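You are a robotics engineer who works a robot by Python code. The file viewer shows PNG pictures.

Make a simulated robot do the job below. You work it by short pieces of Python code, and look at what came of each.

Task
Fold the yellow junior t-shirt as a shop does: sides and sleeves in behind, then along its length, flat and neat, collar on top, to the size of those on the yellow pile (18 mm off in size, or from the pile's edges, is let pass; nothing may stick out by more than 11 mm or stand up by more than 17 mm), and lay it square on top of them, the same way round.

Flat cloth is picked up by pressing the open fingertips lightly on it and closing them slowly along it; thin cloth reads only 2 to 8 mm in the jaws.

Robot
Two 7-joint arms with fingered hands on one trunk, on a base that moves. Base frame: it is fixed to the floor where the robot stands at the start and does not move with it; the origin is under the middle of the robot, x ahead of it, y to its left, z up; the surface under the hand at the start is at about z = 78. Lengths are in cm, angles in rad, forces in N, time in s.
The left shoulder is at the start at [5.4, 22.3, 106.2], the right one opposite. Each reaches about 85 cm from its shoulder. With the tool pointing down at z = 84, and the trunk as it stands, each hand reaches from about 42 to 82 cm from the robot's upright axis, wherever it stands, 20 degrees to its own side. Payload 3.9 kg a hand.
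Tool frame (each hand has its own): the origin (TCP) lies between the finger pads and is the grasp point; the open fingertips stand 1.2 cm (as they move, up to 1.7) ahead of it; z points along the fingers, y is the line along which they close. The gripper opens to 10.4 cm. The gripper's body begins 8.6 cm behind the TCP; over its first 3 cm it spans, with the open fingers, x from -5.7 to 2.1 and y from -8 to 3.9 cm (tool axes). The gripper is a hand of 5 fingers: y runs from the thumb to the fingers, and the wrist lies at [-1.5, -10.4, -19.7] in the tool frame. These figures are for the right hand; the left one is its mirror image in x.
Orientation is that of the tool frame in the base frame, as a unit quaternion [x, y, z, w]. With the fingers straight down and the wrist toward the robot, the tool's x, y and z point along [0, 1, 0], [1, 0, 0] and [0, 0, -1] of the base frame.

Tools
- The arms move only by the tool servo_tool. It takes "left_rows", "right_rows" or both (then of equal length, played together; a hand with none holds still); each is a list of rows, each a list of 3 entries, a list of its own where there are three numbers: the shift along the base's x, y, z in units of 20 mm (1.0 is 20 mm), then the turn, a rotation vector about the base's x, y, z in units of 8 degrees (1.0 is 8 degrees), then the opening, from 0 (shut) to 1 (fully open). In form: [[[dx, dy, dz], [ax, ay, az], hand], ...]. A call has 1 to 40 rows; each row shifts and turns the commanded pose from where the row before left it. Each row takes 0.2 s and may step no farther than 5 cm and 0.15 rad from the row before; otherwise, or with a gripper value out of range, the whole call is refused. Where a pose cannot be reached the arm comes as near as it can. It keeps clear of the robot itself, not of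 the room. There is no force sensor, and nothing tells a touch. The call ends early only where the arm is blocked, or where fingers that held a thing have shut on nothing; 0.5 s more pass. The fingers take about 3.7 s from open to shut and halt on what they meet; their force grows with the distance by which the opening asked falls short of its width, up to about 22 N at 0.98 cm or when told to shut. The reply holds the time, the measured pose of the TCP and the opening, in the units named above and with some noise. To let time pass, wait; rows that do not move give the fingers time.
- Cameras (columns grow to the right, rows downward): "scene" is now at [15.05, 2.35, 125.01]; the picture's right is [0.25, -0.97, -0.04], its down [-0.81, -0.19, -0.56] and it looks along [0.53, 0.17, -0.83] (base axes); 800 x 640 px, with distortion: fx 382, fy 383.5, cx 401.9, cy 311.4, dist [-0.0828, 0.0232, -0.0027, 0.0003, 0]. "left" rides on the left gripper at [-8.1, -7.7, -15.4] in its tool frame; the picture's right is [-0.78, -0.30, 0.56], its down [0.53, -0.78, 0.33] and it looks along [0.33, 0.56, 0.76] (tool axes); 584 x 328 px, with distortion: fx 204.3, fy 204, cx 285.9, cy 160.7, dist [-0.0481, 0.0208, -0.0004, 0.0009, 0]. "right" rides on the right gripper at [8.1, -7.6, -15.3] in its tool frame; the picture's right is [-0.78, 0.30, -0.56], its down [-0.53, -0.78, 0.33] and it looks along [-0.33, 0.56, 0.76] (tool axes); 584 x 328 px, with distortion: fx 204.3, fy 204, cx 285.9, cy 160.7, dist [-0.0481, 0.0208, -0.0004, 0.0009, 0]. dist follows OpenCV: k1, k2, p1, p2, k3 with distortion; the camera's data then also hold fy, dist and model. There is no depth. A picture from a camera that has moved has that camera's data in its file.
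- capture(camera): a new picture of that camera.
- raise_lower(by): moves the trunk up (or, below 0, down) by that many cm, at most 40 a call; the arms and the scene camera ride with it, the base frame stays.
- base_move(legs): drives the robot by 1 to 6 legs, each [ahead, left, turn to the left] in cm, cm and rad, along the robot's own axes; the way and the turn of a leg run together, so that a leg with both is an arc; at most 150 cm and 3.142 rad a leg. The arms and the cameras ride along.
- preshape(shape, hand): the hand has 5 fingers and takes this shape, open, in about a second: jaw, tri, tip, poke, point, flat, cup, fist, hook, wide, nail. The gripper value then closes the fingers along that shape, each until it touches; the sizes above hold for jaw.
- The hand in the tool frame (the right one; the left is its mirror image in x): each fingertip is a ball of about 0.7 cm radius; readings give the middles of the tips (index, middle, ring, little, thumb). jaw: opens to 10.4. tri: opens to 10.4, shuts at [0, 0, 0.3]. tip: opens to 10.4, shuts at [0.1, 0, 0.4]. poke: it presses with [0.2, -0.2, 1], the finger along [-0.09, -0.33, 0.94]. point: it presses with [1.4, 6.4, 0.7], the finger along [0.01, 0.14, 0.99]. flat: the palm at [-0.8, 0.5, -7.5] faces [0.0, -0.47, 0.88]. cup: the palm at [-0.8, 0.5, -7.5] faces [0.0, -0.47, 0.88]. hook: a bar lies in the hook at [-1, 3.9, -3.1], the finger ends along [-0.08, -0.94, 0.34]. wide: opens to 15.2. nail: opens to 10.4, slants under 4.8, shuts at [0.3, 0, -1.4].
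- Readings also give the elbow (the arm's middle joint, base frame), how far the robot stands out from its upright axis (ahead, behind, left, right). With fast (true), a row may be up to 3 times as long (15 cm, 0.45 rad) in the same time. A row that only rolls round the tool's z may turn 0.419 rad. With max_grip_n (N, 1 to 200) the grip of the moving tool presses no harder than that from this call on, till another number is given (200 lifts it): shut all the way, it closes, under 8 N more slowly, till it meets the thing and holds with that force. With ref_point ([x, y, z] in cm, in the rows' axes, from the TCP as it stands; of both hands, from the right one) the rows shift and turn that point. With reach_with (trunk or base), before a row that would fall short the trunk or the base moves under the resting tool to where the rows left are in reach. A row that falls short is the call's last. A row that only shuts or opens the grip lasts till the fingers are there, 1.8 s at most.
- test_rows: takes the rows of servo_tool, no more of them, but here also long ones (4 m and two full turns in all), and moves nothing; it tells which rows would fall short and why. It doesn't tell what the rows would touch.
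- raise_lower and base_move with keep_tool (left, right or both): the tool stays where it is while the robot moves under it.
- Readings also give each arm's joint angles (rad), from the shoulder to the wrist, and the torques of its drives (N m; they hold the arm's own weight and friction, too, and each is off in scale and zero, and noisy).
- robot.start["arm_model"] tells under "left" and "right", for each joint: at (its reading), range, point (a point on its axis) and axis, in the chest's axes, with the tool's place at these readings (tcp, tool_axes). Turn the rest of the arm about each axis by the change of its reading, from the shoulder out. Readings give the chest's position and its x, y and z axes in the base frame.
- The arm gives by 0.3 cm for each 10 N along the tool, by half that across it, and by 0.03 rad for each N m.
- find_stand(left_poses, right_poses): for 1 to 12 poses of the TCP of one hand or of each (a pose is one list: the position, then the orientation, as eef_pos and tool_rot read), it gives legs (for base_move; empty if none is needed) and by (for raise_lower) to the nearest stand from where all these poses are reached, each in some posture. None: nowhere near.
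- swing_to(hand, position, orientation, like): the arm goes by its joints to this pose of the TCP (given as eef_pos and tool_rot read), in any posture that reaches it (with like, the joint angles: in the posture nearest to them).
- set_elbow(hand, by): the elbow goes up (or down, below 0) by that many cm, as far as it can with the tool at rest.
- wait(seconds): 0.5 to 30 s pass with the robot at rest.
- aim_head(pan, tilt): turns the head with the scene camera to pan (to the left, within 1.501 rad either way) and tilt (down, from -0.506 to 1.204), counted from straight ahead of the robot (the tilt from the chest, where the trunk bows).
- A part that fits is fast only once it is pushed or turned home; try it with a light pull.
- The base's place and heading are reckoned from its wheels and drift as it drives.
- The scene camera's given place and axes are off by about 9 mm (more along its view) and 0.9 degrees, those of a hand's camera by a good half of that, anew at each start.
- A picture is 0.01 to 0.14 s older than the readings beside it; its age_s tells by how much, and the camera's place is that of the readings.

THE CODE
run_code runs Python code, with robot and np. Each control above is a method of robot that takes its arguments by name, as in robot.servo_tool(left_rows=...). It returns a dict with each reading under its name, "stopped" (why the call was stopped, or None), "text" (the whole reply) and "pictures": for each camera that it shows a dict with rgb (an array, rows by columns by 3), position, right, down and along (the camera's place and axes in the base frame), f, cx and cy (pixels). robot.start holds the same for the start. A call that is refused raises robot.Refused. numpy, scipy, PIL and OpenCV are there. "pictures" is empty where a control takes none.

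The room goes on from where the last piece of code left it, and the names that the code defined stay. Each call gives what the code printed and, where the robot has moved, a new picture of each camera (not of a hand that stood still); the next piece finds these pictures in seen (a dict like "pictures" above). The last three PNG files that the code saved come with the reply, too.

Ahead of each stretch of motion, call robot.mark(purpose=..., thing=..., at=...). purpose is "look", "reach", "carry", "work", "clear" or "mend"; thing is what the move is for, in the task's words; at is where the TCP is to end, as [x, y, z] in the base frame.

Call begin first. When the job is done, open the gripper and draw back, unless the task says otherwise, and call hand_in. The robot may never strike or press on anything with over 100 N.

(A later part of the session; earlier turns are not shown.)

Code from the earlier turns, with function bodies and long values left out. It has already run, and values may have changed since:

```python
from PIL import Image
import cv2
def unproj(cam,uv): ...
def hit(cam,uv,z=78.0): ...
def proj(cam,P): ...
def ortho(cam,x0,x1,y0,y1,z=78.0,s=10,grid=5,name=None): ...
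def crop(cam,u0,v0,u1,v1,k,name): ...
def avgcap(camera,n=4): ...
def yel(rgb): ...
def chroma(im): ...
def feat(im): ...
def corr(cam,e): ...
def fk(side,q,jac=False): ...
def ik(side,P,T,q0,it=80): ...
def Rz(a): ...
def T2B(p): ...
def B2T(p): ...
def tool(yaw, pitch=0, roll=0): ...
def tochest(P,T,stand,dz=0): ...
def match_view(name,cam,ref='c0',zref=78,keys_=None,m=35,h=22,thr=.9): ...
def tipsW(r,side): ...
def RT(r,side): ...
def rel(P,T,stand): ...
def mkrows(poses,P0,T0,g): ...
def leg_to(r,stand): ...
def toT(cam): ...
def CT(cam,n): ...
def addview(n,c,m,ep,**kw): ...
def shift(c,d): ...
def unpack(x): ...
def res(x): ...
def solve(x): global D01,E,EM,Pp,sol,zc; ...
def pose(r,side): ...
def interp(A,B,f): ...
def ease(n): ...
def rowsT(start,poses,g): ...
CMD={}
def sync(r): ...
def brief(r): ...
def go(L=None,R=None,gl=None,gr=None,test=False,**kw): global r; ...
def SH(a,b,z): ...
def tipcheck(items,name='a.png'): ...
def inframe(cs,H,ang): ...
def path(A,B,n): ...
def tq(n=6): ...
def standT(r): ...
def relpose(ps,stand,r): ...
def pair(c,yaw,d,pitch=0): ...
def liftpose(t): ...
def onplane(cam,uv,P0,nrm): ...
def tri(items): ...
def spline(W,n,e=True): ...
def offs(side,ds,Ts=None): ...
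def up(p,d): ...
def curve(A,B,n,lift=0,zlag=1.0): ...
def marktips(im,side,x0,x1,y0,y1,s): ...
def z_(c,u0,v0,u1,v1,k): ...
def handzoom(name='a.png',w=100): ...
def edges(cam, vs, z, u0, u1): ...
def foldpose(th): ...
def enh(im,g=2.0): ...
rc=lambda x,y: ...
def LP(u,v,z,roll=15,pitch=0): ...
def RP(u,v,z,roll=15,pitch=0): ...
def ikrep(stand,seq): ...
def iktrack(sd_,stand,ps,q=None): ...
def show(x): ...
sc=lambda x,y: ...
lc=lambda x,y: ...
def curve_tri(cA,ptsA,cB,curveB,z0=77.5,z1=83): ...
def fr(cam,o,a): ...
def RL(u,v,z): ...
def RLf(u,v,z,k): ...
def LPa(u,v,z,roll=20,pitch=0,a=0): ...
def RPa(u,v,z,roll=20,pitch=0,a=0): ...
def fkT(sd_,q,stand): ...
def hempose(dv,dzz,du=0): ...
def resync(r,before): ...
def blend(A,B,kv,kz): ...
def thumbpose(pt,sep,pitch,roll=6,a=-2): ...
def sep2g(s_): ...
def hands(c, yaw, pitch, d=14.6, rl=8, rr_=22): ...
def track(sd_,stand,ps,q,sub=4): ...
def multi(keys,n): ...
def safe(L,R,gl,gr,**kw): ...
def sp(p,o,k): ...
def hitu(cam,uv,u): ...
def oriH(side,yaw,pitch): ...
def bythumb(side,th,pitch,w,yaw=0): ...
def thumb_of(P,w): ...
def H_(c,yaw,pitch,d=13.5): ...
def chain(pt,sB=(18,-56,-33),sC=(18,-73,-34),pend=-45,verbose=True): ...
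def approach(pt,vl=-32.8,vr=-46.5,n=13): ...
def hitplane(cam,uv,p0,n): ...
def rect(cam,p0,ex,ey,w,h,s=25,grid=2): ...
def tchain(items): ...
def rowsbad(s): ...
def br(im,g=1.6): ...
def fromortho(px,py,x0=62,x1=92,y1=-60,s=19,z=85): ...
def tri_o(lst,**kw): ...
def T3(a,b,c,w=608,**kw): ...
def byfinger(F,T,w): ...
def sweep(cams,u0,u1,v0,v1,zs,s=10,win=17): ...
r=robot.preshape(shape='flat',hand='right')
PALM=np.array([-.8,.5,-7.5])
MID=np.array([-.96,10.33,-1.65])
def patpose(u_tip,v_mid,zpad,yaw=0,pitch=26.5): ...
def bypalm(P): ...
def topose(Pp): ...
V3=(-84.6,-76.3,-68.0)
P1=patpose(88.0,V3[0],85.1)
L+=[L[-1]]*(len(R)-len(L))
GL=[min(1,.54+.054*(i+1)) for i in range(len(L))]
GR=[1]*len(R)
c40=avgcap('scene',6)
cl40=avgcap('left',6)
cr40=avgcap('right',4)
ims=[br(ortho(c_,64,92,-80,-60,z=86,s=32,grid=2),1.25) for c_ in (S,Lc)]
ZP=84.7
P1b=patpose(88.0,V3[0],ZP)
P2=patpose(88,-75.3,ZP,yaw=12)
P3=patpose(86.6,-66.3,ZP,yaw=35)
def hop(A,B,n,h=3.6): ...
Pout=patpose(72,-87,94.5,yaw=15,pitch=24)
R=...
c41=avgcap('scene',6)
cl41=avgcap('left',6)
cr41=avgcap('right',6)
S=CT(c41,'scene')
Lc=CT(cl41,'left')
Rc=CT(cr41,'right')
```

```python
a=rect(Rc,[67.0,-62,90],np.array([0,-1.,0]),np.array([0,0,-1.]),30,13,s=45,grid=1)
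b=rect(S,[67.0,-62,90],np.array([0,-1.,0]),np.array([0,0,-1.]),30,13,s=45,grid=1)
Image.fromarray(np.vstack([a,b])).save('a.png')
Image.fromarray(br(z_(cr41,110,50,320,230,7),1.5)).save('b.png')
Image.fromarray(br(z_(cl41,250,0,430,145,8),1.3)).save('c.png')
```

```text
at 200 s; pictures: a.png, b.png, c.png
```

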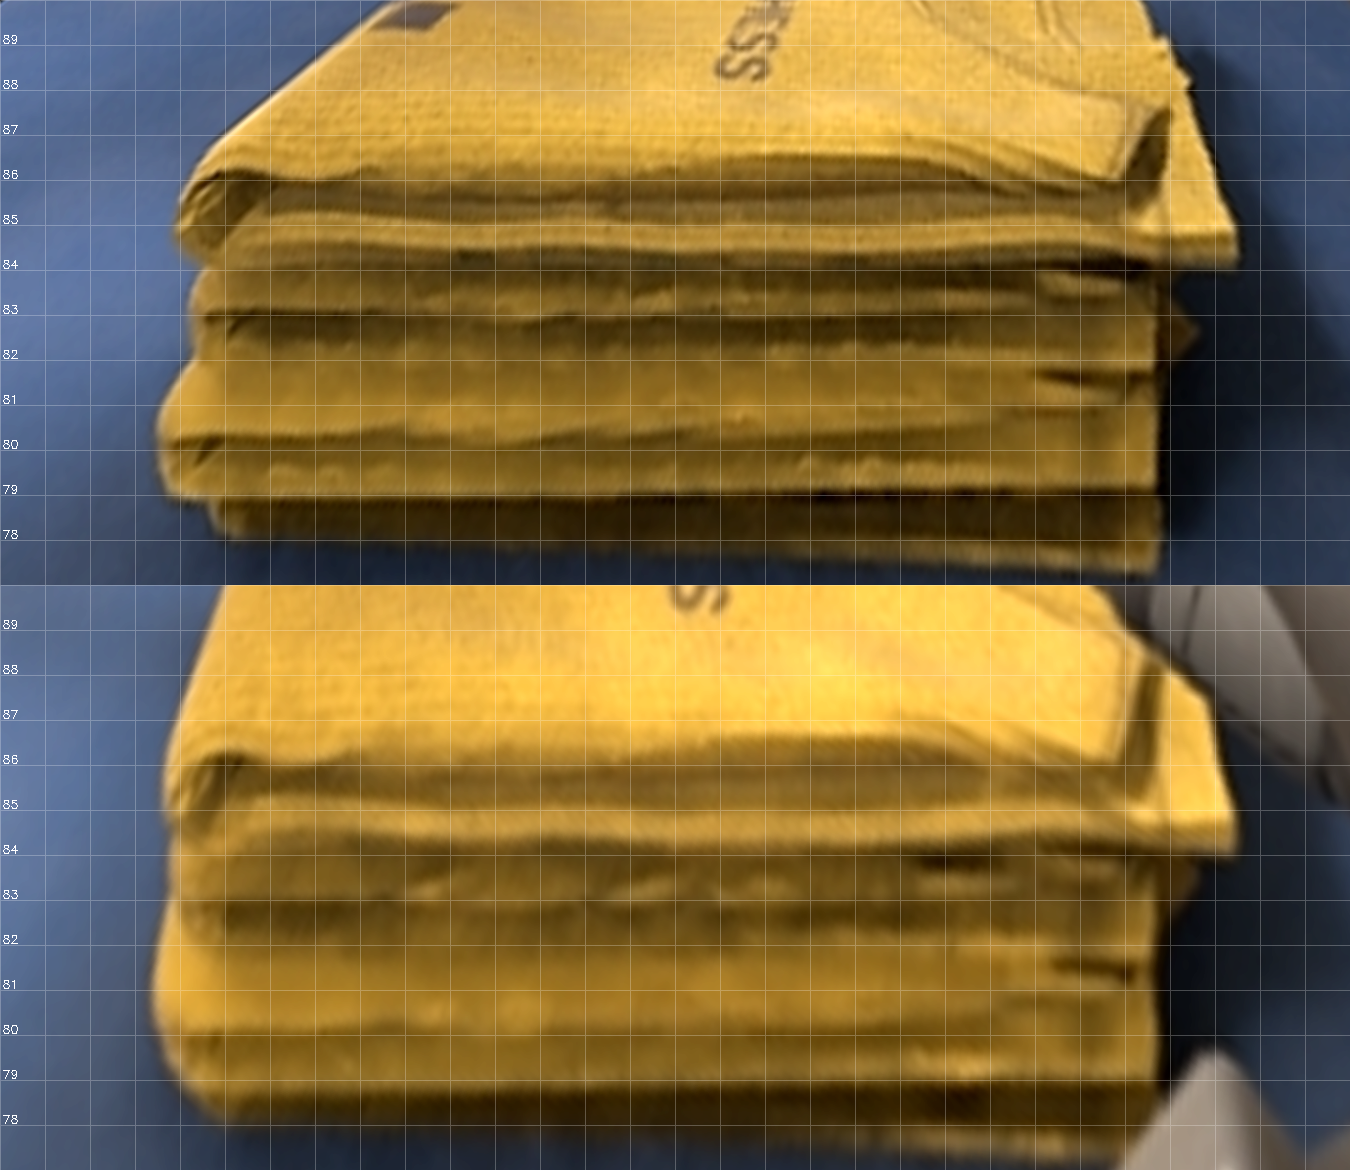

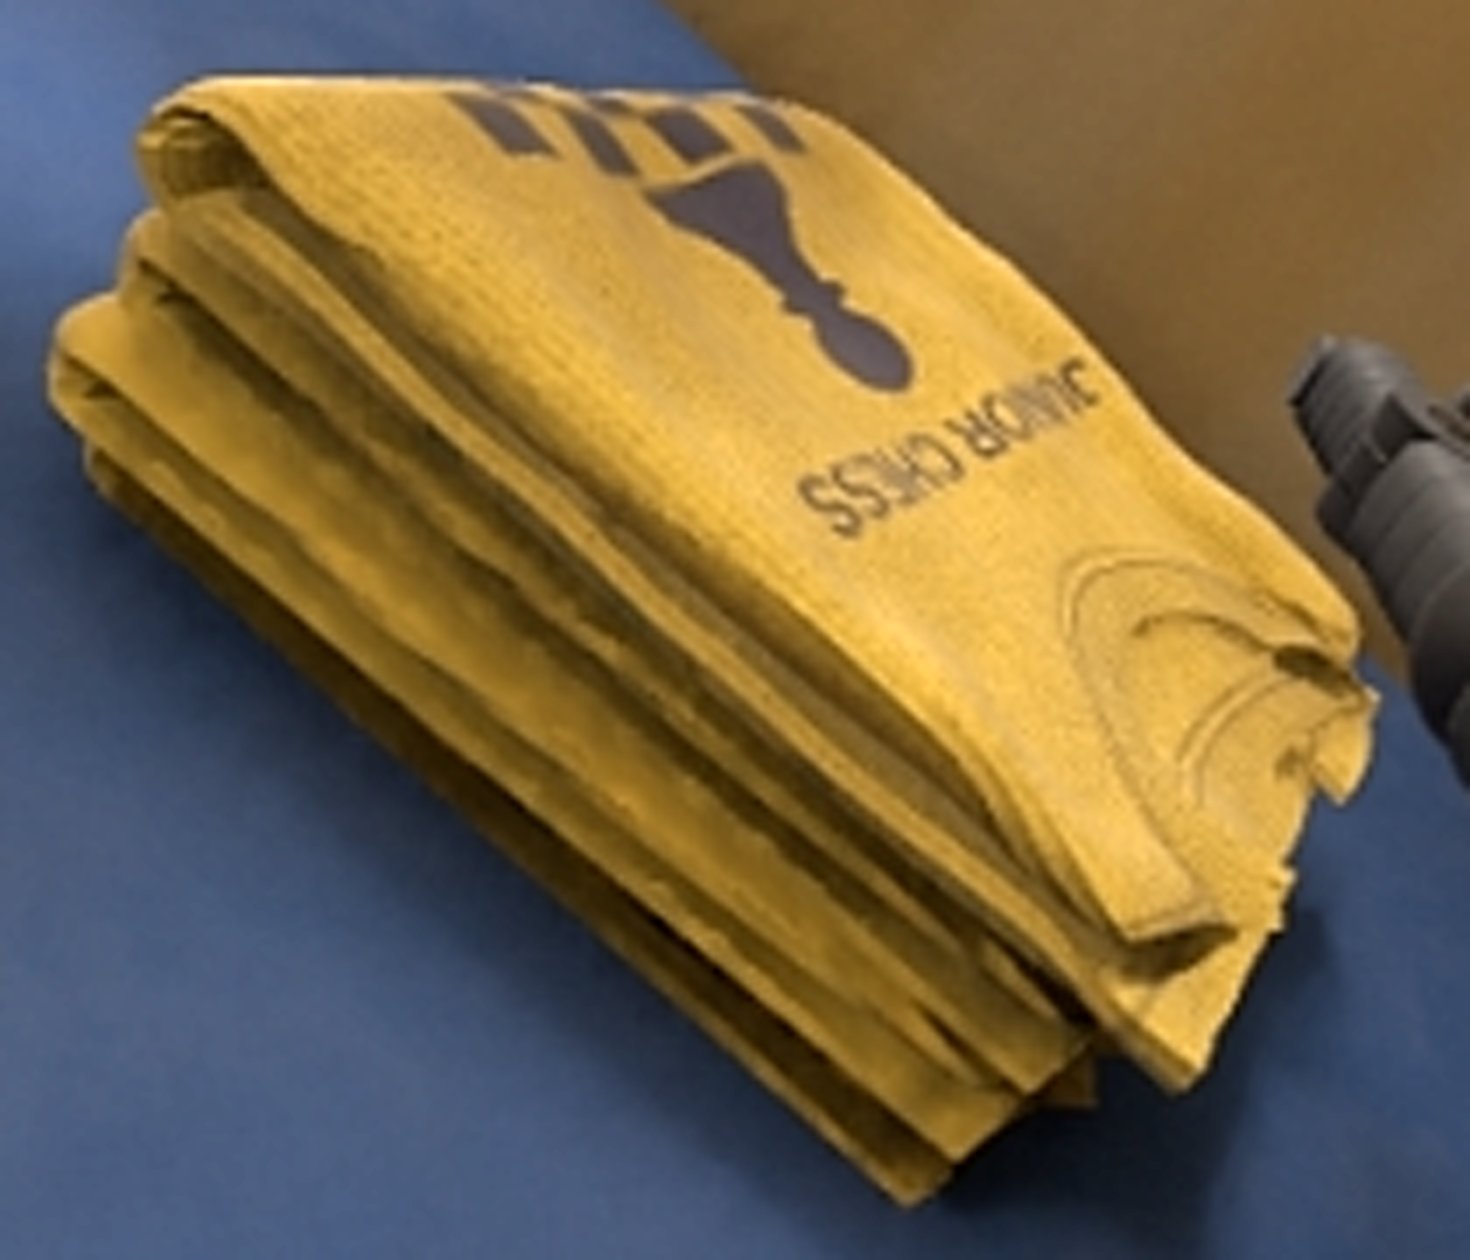

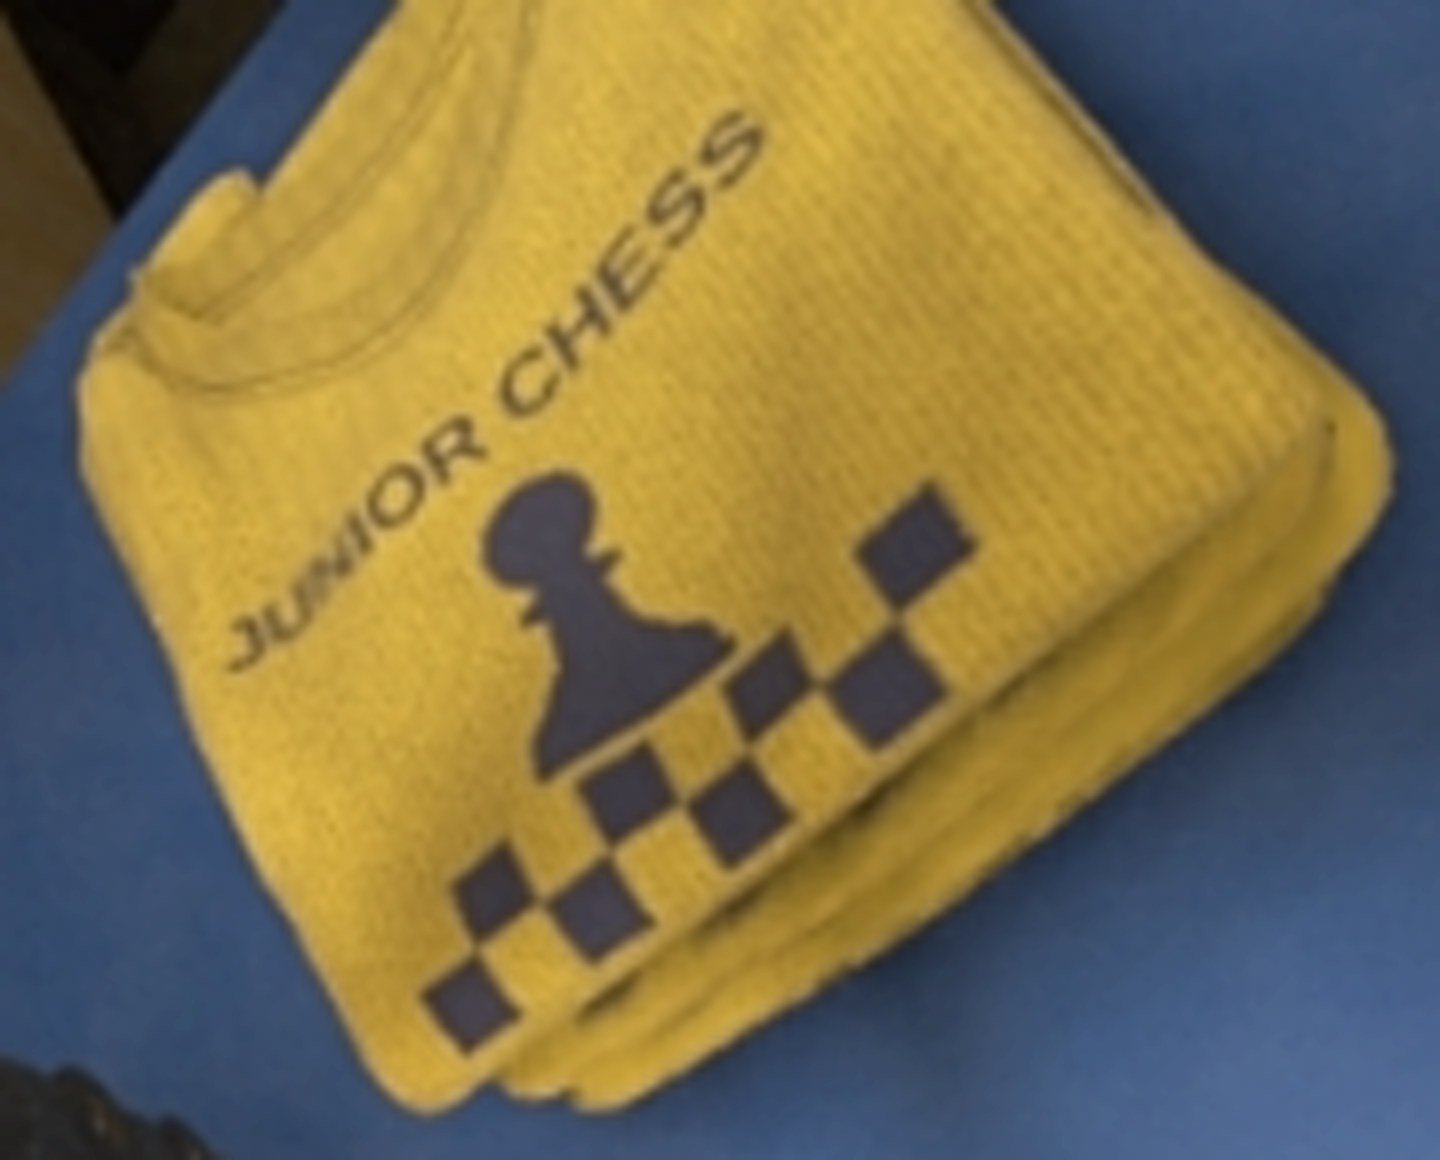

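```python
oR,oL,oS=(110,50),(250,0),(120,165)
pts={'flap corner':[(Rc,sp((1340,803),oR,7)),(Lc,sp((250,167),oL,8))],
'collar far':[(Rc,sp((1378,692),oR,7)),(Lc,sp((132,270),oL,8))],
'hem near top':[(Rc,sp((1203,1065),oR,7)),(S,sp((1240,545),oS,6))],
'hem near bot':[(Rc,sp((1183,1092),oR,7)),(S,sp((1237,568),oS,6))],
'shoulder near':[(Rc,sp((1128,942),oR,7)),(S,sp((1118,552),oS,6))],
'pawn head':[(Rc,sp((872,352),oR,7)),(Lc,sp((540,528),oL,8)),(S,sp((477,474),oS,6))],
'pawn base near':[(Rc,sp((645,196),oR,7)),(Lc,sp((738,643),oL,8)),(S,sp((268,612),oS,6))],
'pawn base far':[(Rc,sp((755,160),oR,7)),(Lc,sp((540,782),oL,8)),(S,sp((226,476),oS,6))],
'sq near':[(Rc,sp((505,155),oR,7)),(Lc,sp((935,482),oL,8)),(S,sp((267,718),oS,6))],
'sq far':[(Lc,sp((505,843),oL,8)),(S,sp((192,419),oS,6))],
'J':[(Rc,sp((1088,368),oR,7)),(Lc,sp((230,668),oL,8)),(S,sp((500,243),oS,6))],
'row2 far outer':[(Lc,sp((467,1057),oL,8)),(S,sp((82,432),oS,6))],
}
for k,v in pts.items():
    P,e=tri(v);print(k,P.round(2),[x.tolist() for x in e])
Image.fromarray(np.hstack([br(ortho(c_,64,90,-93,-83,z=84.7,s=40,grid=1),1.25) for c_ in (S,Lc,Rc)])).save('a.png')
```

```text
flap corner [ 79.58 -90.08  84.4 ] [[-0.2, 0.0], [-0.2, -0.1]]
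collar far [ 83.03 -89.21  85.95] [[-0.2, 0.1], [-0.2, -0.1]]
hem near top [ 65.45 -89.03  86.17] [[0.5, 0.7], [-0.7, 0.1]]
hem near bot [ 65.15 -88.91  85.77] [[-0.3, -0.5], [0.4, -0.0]]
shoulder near [ 66.77 -86.73  86.1 ] [[-0.5, -0.4], [0.5, -0.2]]
pawn head [ 78.06 -74.37  85.61] [[-0.5, 0.1], [-0.3, -0.1], [0.0, -0.2]]
pawn base near [ 76.09 -69.    85.73] [[-0.4, -0.4], [-0.2, 0.1], [0.6, -0.1]]
pawn base far [ 80.34 -69.04  86.41] [[1.0, 0.1], [0.6, 0.1], [-0.3, 0.4]]
sq near [ 71.98 -68.43  86.48] [[0.0, -0.1], [-0.3, -0.0], [-0.0, 0.4]]
sq far [ 81.76 -68.68  86.87] [[-2.3, -0.6], [-0.6, 2.6]]
J [ 85.43 -77.24  86.24] [[-0.7, -0.5], [-0.1, 0.1], [1.0, -0.5]]
row2 far outer [ 84.95 -65.89  85.61] [[-0.7, -0.2], [-0.2, 0.8]]
at 200 s; pictures: a.png
```

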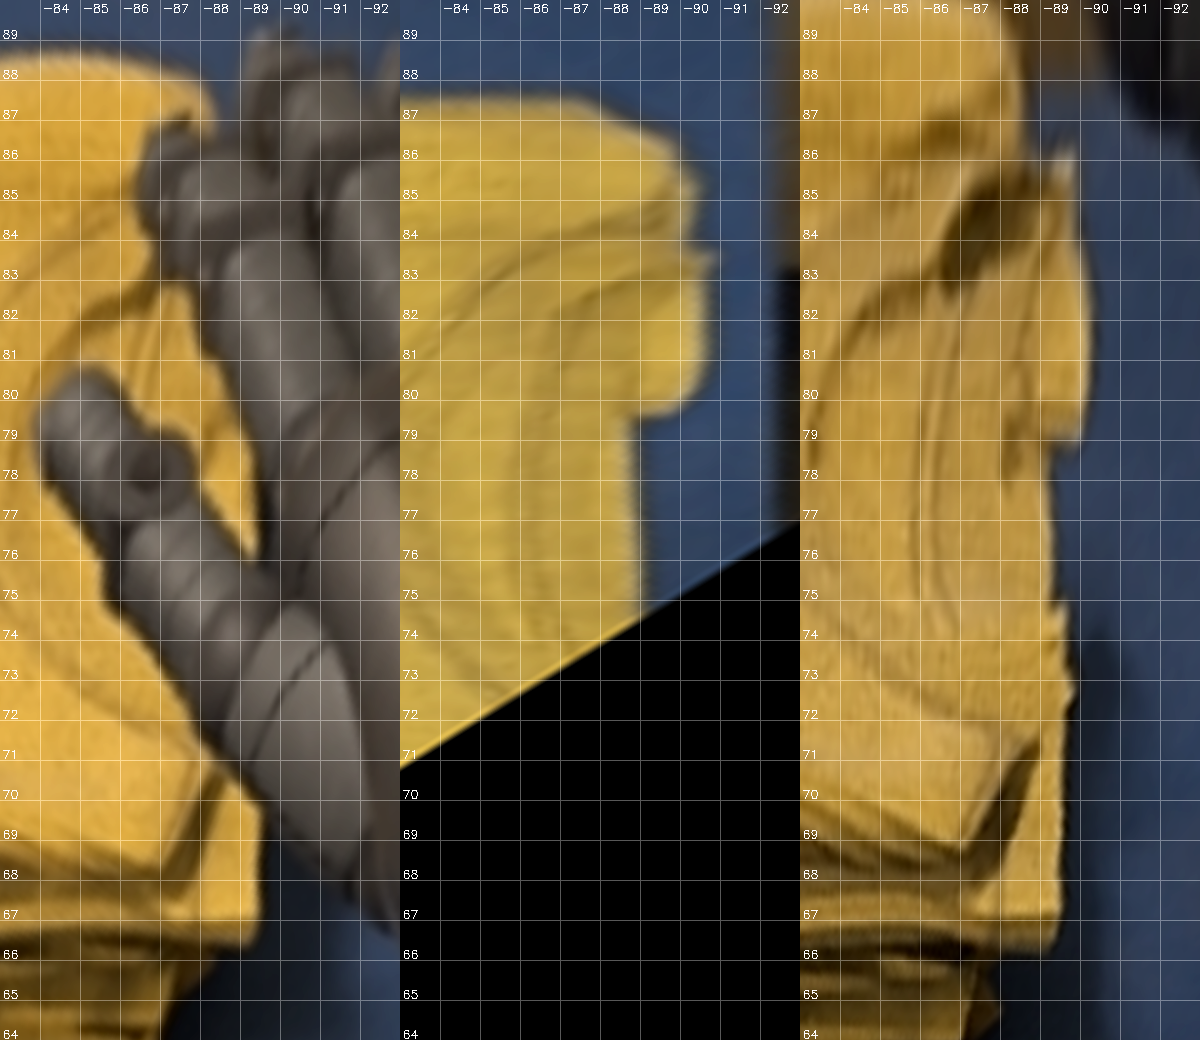

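```python
FT=np.array(r['right_fingertips']);TH_=FT[4]
HP=np.vstack([FT,PALM,[[-4.5,-2,-9],[2,-2,-8],[8.1,-7.6,-15.3],[-1.5,-10.4,-19.7]]])
def thpose(p,yaw=11,pitch=20):
    T=tool(yaw,pitch);return (np.array(p,float)-T@TH_,T)
t0=CMD['right'][0]+CMD['right'][1]@TH_;print(t0)
Tt=tool(11,20)
keys=[(t0,CMD['right'][1]),(np.array([73,-90.5,92.3]),tool(13,22)),(np.array([79,-93.3,87.3]),Tt),(np.array([80.7,-92.6,85.0]),Tt),(np.array([80.7,-91.5,84.85]),Tt)]
R=[(p-T@TH_,T) for p,T in multi(keys,13)]
R+=[thpose([80.7,v,84.85]) for v in (-91.15,-90.75,-90.35,-90.0,-89.75,-89.7,-89.7)]
keys=[(np.array([80.7,-89.7,84.85]),Tt),(np.array([80.6,-91.8,85.1]),Tt),(np.array([78.5,-94.2,87.5]),Tt),(np.array([74,-95.5,91]),Tt)]
R+=[(p-T@TH_,T) for p,T in multi(keys,10)]
print((R[19][0]+HP@R[19][1].T).round(1))
print(np.array([p[0]+p[1]@TH_ for p in R]).round(1).tolist())
go(None,R,None,[1]*len(R),test=True)
```

```text
[ 65.431 -83.542  96.057]
[[ 85.6 -91.7  84.2]
 [ 87.1 -93.8  84. ]
 [ 86.6 -96.   84.1]
 [ 84.6 -98.6  84.5]
 [ 80.7 -89.7  84.8]
 [ 75.9 -95.6  85.7]
 [ 73.8 -99.8  86.3]
 [ 72.9 -93.3  85.4]
 [ 64.1 -88.8  90.3]
 [ 61.9 -99.   93.5]]
[[66.2, -84.4, 95.8], [67.1, -85.5, 95.5], [68.3, -86.7, 94.9], [69.7, -88.0, 94.2], [71.2, -89.2, 93.4], [72.7, -90.3, 92.5], [74.3, -91.3, 91.4], [76.0, -92.3, 90.1], [77.5, -93.0, 88.8], [78.9, -93.3, 87.4], [80.1, -93.1, 85.9], [80.7, -92.6, 85.0], [80.7, -91.5, 84.8], [80.7, -91.2, 84.8], [80.7, -90.8, 84.8], [80.7, -90.4, 84.8], [80.7, -90.0, 84.8], [80.7, -89.8, 84.8], [80.7, -89.7, 84.8], [80.7, -89.7, 84.8], [80.7, -90.5, 84.9], [80.6, -91.6, 85.0], [80.4, -92.5, 85.5], [79.6, -93.4, 86.4], [78.6, -94.2, 87.4], [77.6, -94.6, 88.3], [76.6, -95.1, 89.2], [75.6, -95.3, 89.9], [74.7, -95.5, 90.5], [74.0, -95.5, 91.0]]
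every row is in reach
right fingertips at the last pose, as now bent (base frame): [[104.5, -69.2, 90.4], [106.5, -70.6, 90.2], [106.8, -73.0, 90.4], [105.5, -76.1, 90.7], [99.2, -68.8, 91.1]]
at 200 s; pictures: scene
```

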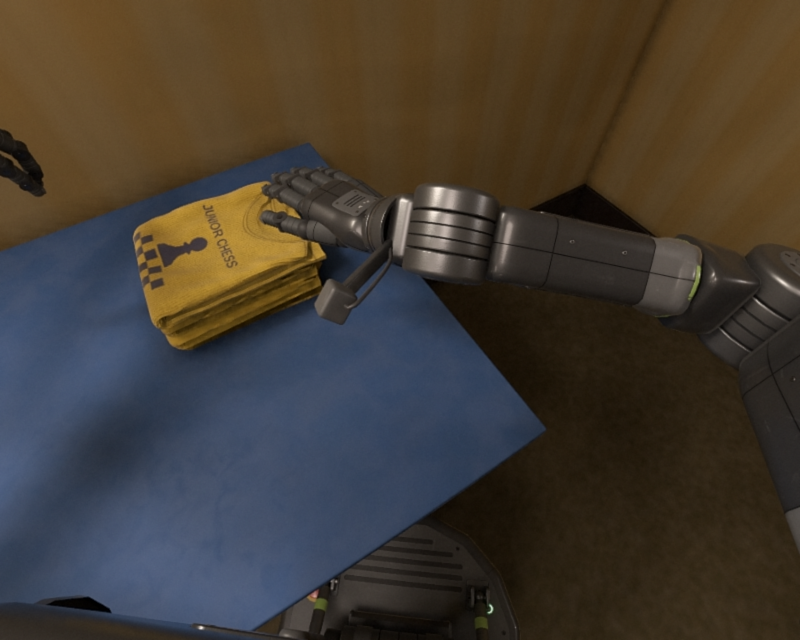

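```python
robot.mark(purpose='work',thing='hem flap of the folded yellow t-shirt (tuck it in)',at=T2B(R[18][0]).tolist())
safe(None,R[:19],None,[1]*19)
print(B2T(tipsW(r,'right')).round(2))
c42=avgcap('scene',4);cl42=avgcap('left',6);cr42=avgcap('right',4)
S=CT(c42,'scene');Lc=CT(cl42,'left');Rc=CT(cr42,'right');print(Rc['position'])
Image.fromarray(br(z_(cr42,170,30,400,290,5),1.4)).save('a.png')
Image.fromarray(np.hstack([br(ortho(c_,64,90,-95,-80,z=84.7,s=36,grid=1),1.25) for c_ in (S,Lc)])).save('b.png')
```

```text
every row is in reach
right fingertips at the last pose, as now bent (base frame): [[109.1, -61.7, 84.2], [111.2, -63.0, 84.0], [111.4, -65.4, 84.2], [110.2, -68.5, 84.6], [103.9, -61.2, 84.9]]
t 203.7 stopped None chest [39.73, -62.47, 106.88]
left [ 84.03 -54.95  98.98] err [ 0.03  0.05 -0.02] [ 0.2 -0.4  0.7] w 10.19 q [1.431, 1.471, -0.787, 1.56, 1.696, -1.616, -0.803] 
   tips [[-0.56, 5.94, 0.32], [1.06, 5.95, 0.44], [2.8, 6.0, 0.17], [4.26, 5.67, -1.9], [0.09, -6.03, 0.19]] tq [7.47, 4.33, 7.35, 2.47, 0.21, 0.69, 0.11]
right [ 77.73 -94.32  78.54] err [-0.05  0.1   0.01] [-0.4 -0.4 -0.3] w 9.6 q [1.395, 0.052, -1.471, 1.162, 0.806, -0.571, 0.51] 
   tips [[1.16, 9.67, -2.5], [-1.13, 10.6, -1.93], [-3.27, 9.75, -2.4], [-5.41, 7.57, -3.63], [4.08, 5.7, -4.65]] tq [23.28, -1.73, 9.07, 2.71, -0.41, 0.69, 0.07]
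[[ 85.57 -91.61  84.23]
 [ 87.05 -93.67  84.03]
 [ 86.5  -95.95  84.2 ]
 [ 84.47 -98.5   84.61]
 [ 80.64 -89.57  84.84]]
[ 62.676 -88.327  90.34 ]
at 204 s; pictures: scene, right, a.png, b.png
```

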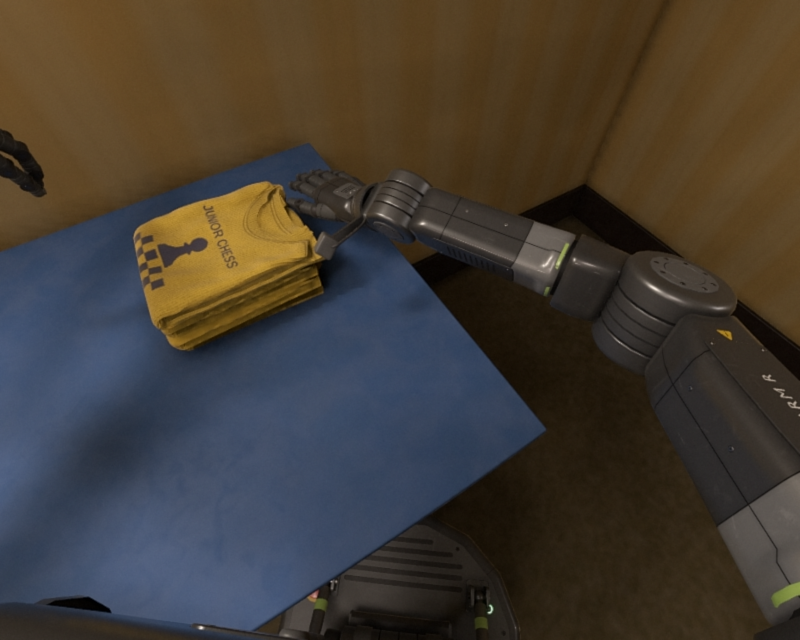

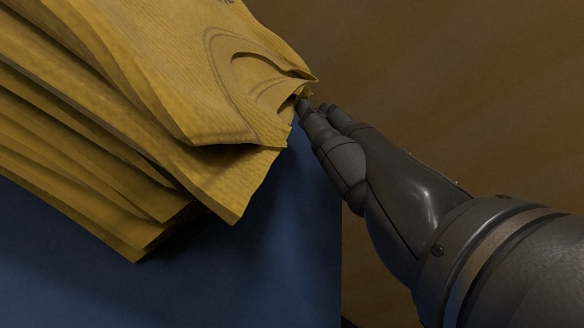

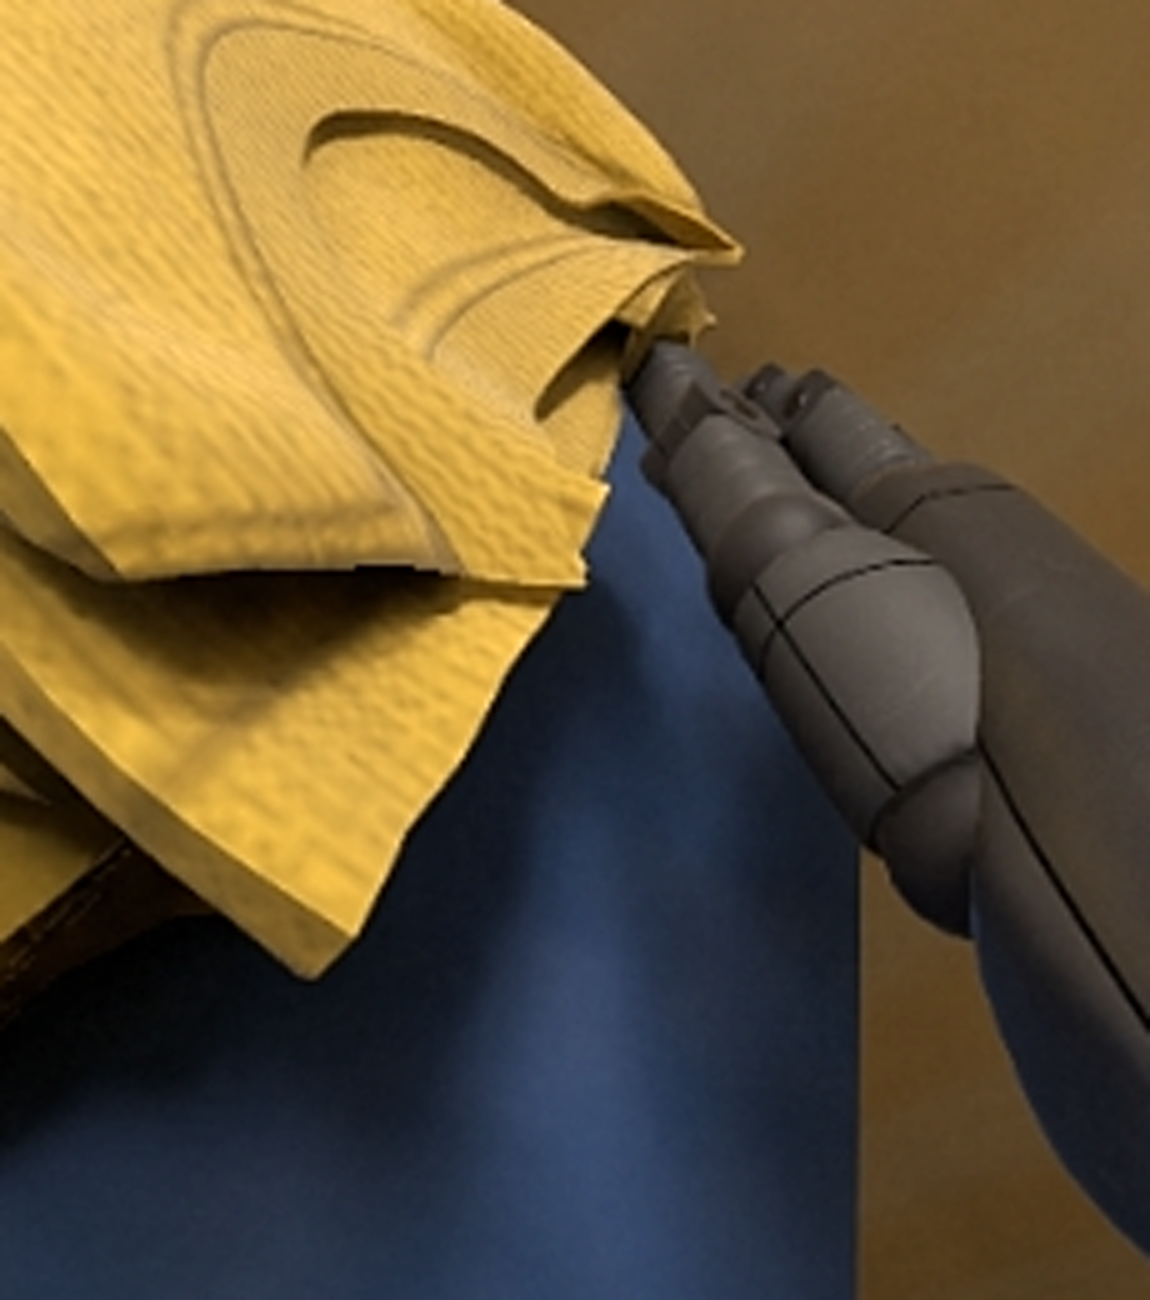

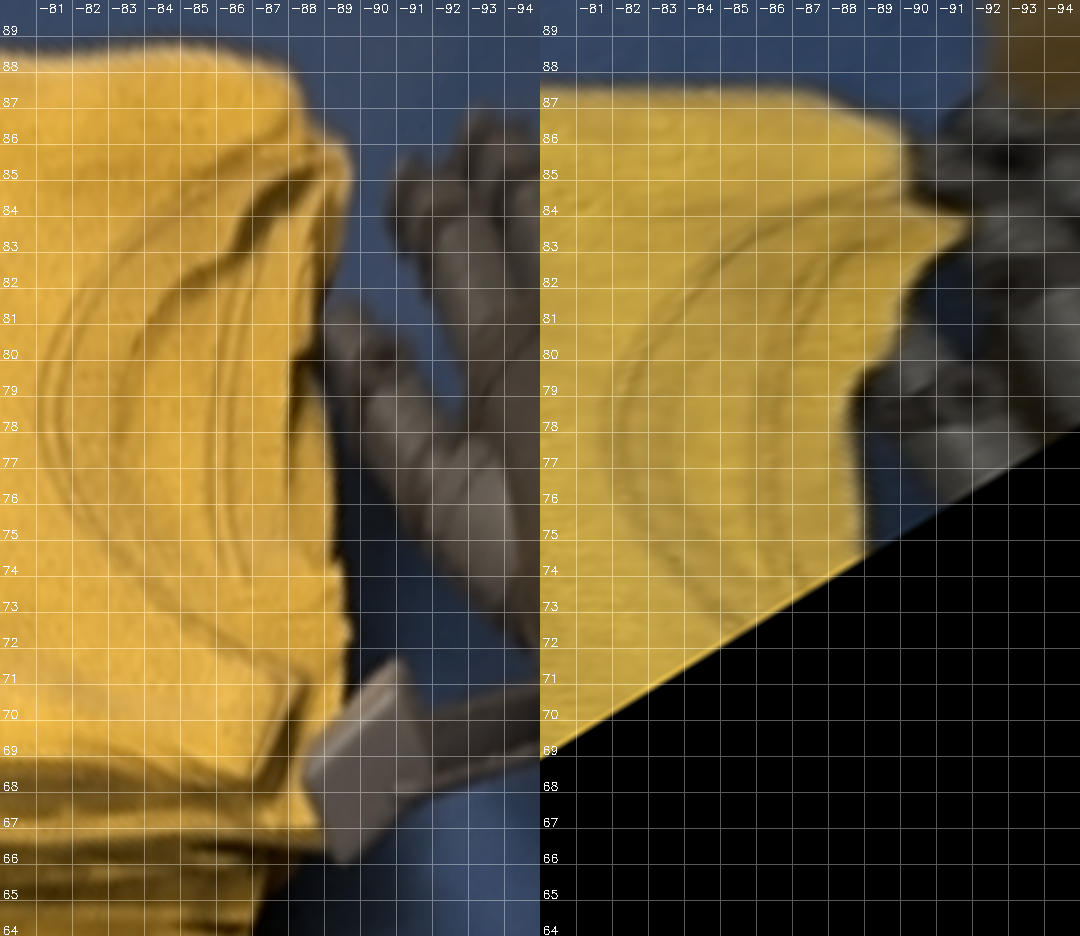

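```python
robot.mark(purpose='clear',thing='folded yellow t-shirt on the pile',at=T2B(R[-1][0]).tolist())
safe(None,R[20:],None,[1]*len(R[20:]))
c43=avgcap('scene',6);cl43=avgcap('left',6);cr43=avgcap('right',6)
S=CT(c43,'scene');Lc=CT(cl43,'left');Rc=CT(cr43,'right');print(Rc['position'])
Image.fromarray(br(z_(cr43,60,0,320,200,6),1.4)).save('a.png')
Image.fromarray(np.hstack([br(ortho(c_,64,90,-93,-80,z=84.7,s=40,grid=1),1.25) for c_ in (S,Lc,Rc)])).save('b.png')
Image.fromarray(br(z_(c43,120,165,345,360,6),1.3)).save('c.png')
```

```text
every row is in reach
right fingertips at the last pose, as now bent (base frame): [[104.5, -69.2, 90.4], [106.5, -70.6, 90.2], [106.8, -73.0, 90.4], [105.5, -76.1, 90.7], [99.2, -68.8, 91.1]]
t 206.2 stopped None chest [39.72, -62.54, 106.81]
left [ 84.04 -54.94  98.98] err [ 0.04  0.06 -0.02] [ 0.2 -0.3  0.7] w 10.19 q [1.433, 1.471, -0.787, 1.557, 1.696, -1.618, -0.805] 
   tips [[-0.56, 5.94, 0.32], [1.06, 5.95, 0.44], [2.8, 6.0, 0.17], [4.26, 5.67, -1.9], [0.09, -6.03, 0.19]] tq [7.58, 4.21, 7.02, 2.56, 0.21, 0.68, 0.13]
right [  71.   -100.11   84.71] err [-0.08  0.11  0.03] [-0.4 -0.4 -0.3] w 9.6 q [1.484, 0.347, -1.44, 1.525, 0.895, -0.679, 0.529] 
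   tips [[1.16, 9.67, -2.5], [-1.13, 10.6, -1.93], [-3.27, 9.75, -2.4], [-5.41, 7.57, -3.63], [4.08, 5.7, -4.65]] tq [23.49, -0.68, 10.09, 1.6, -0.3, 0.66, 0.07]
[ 55.939 -94.131  96.509]
at 206 s; pictures: scene, right, a.png, b.png, c.png
```

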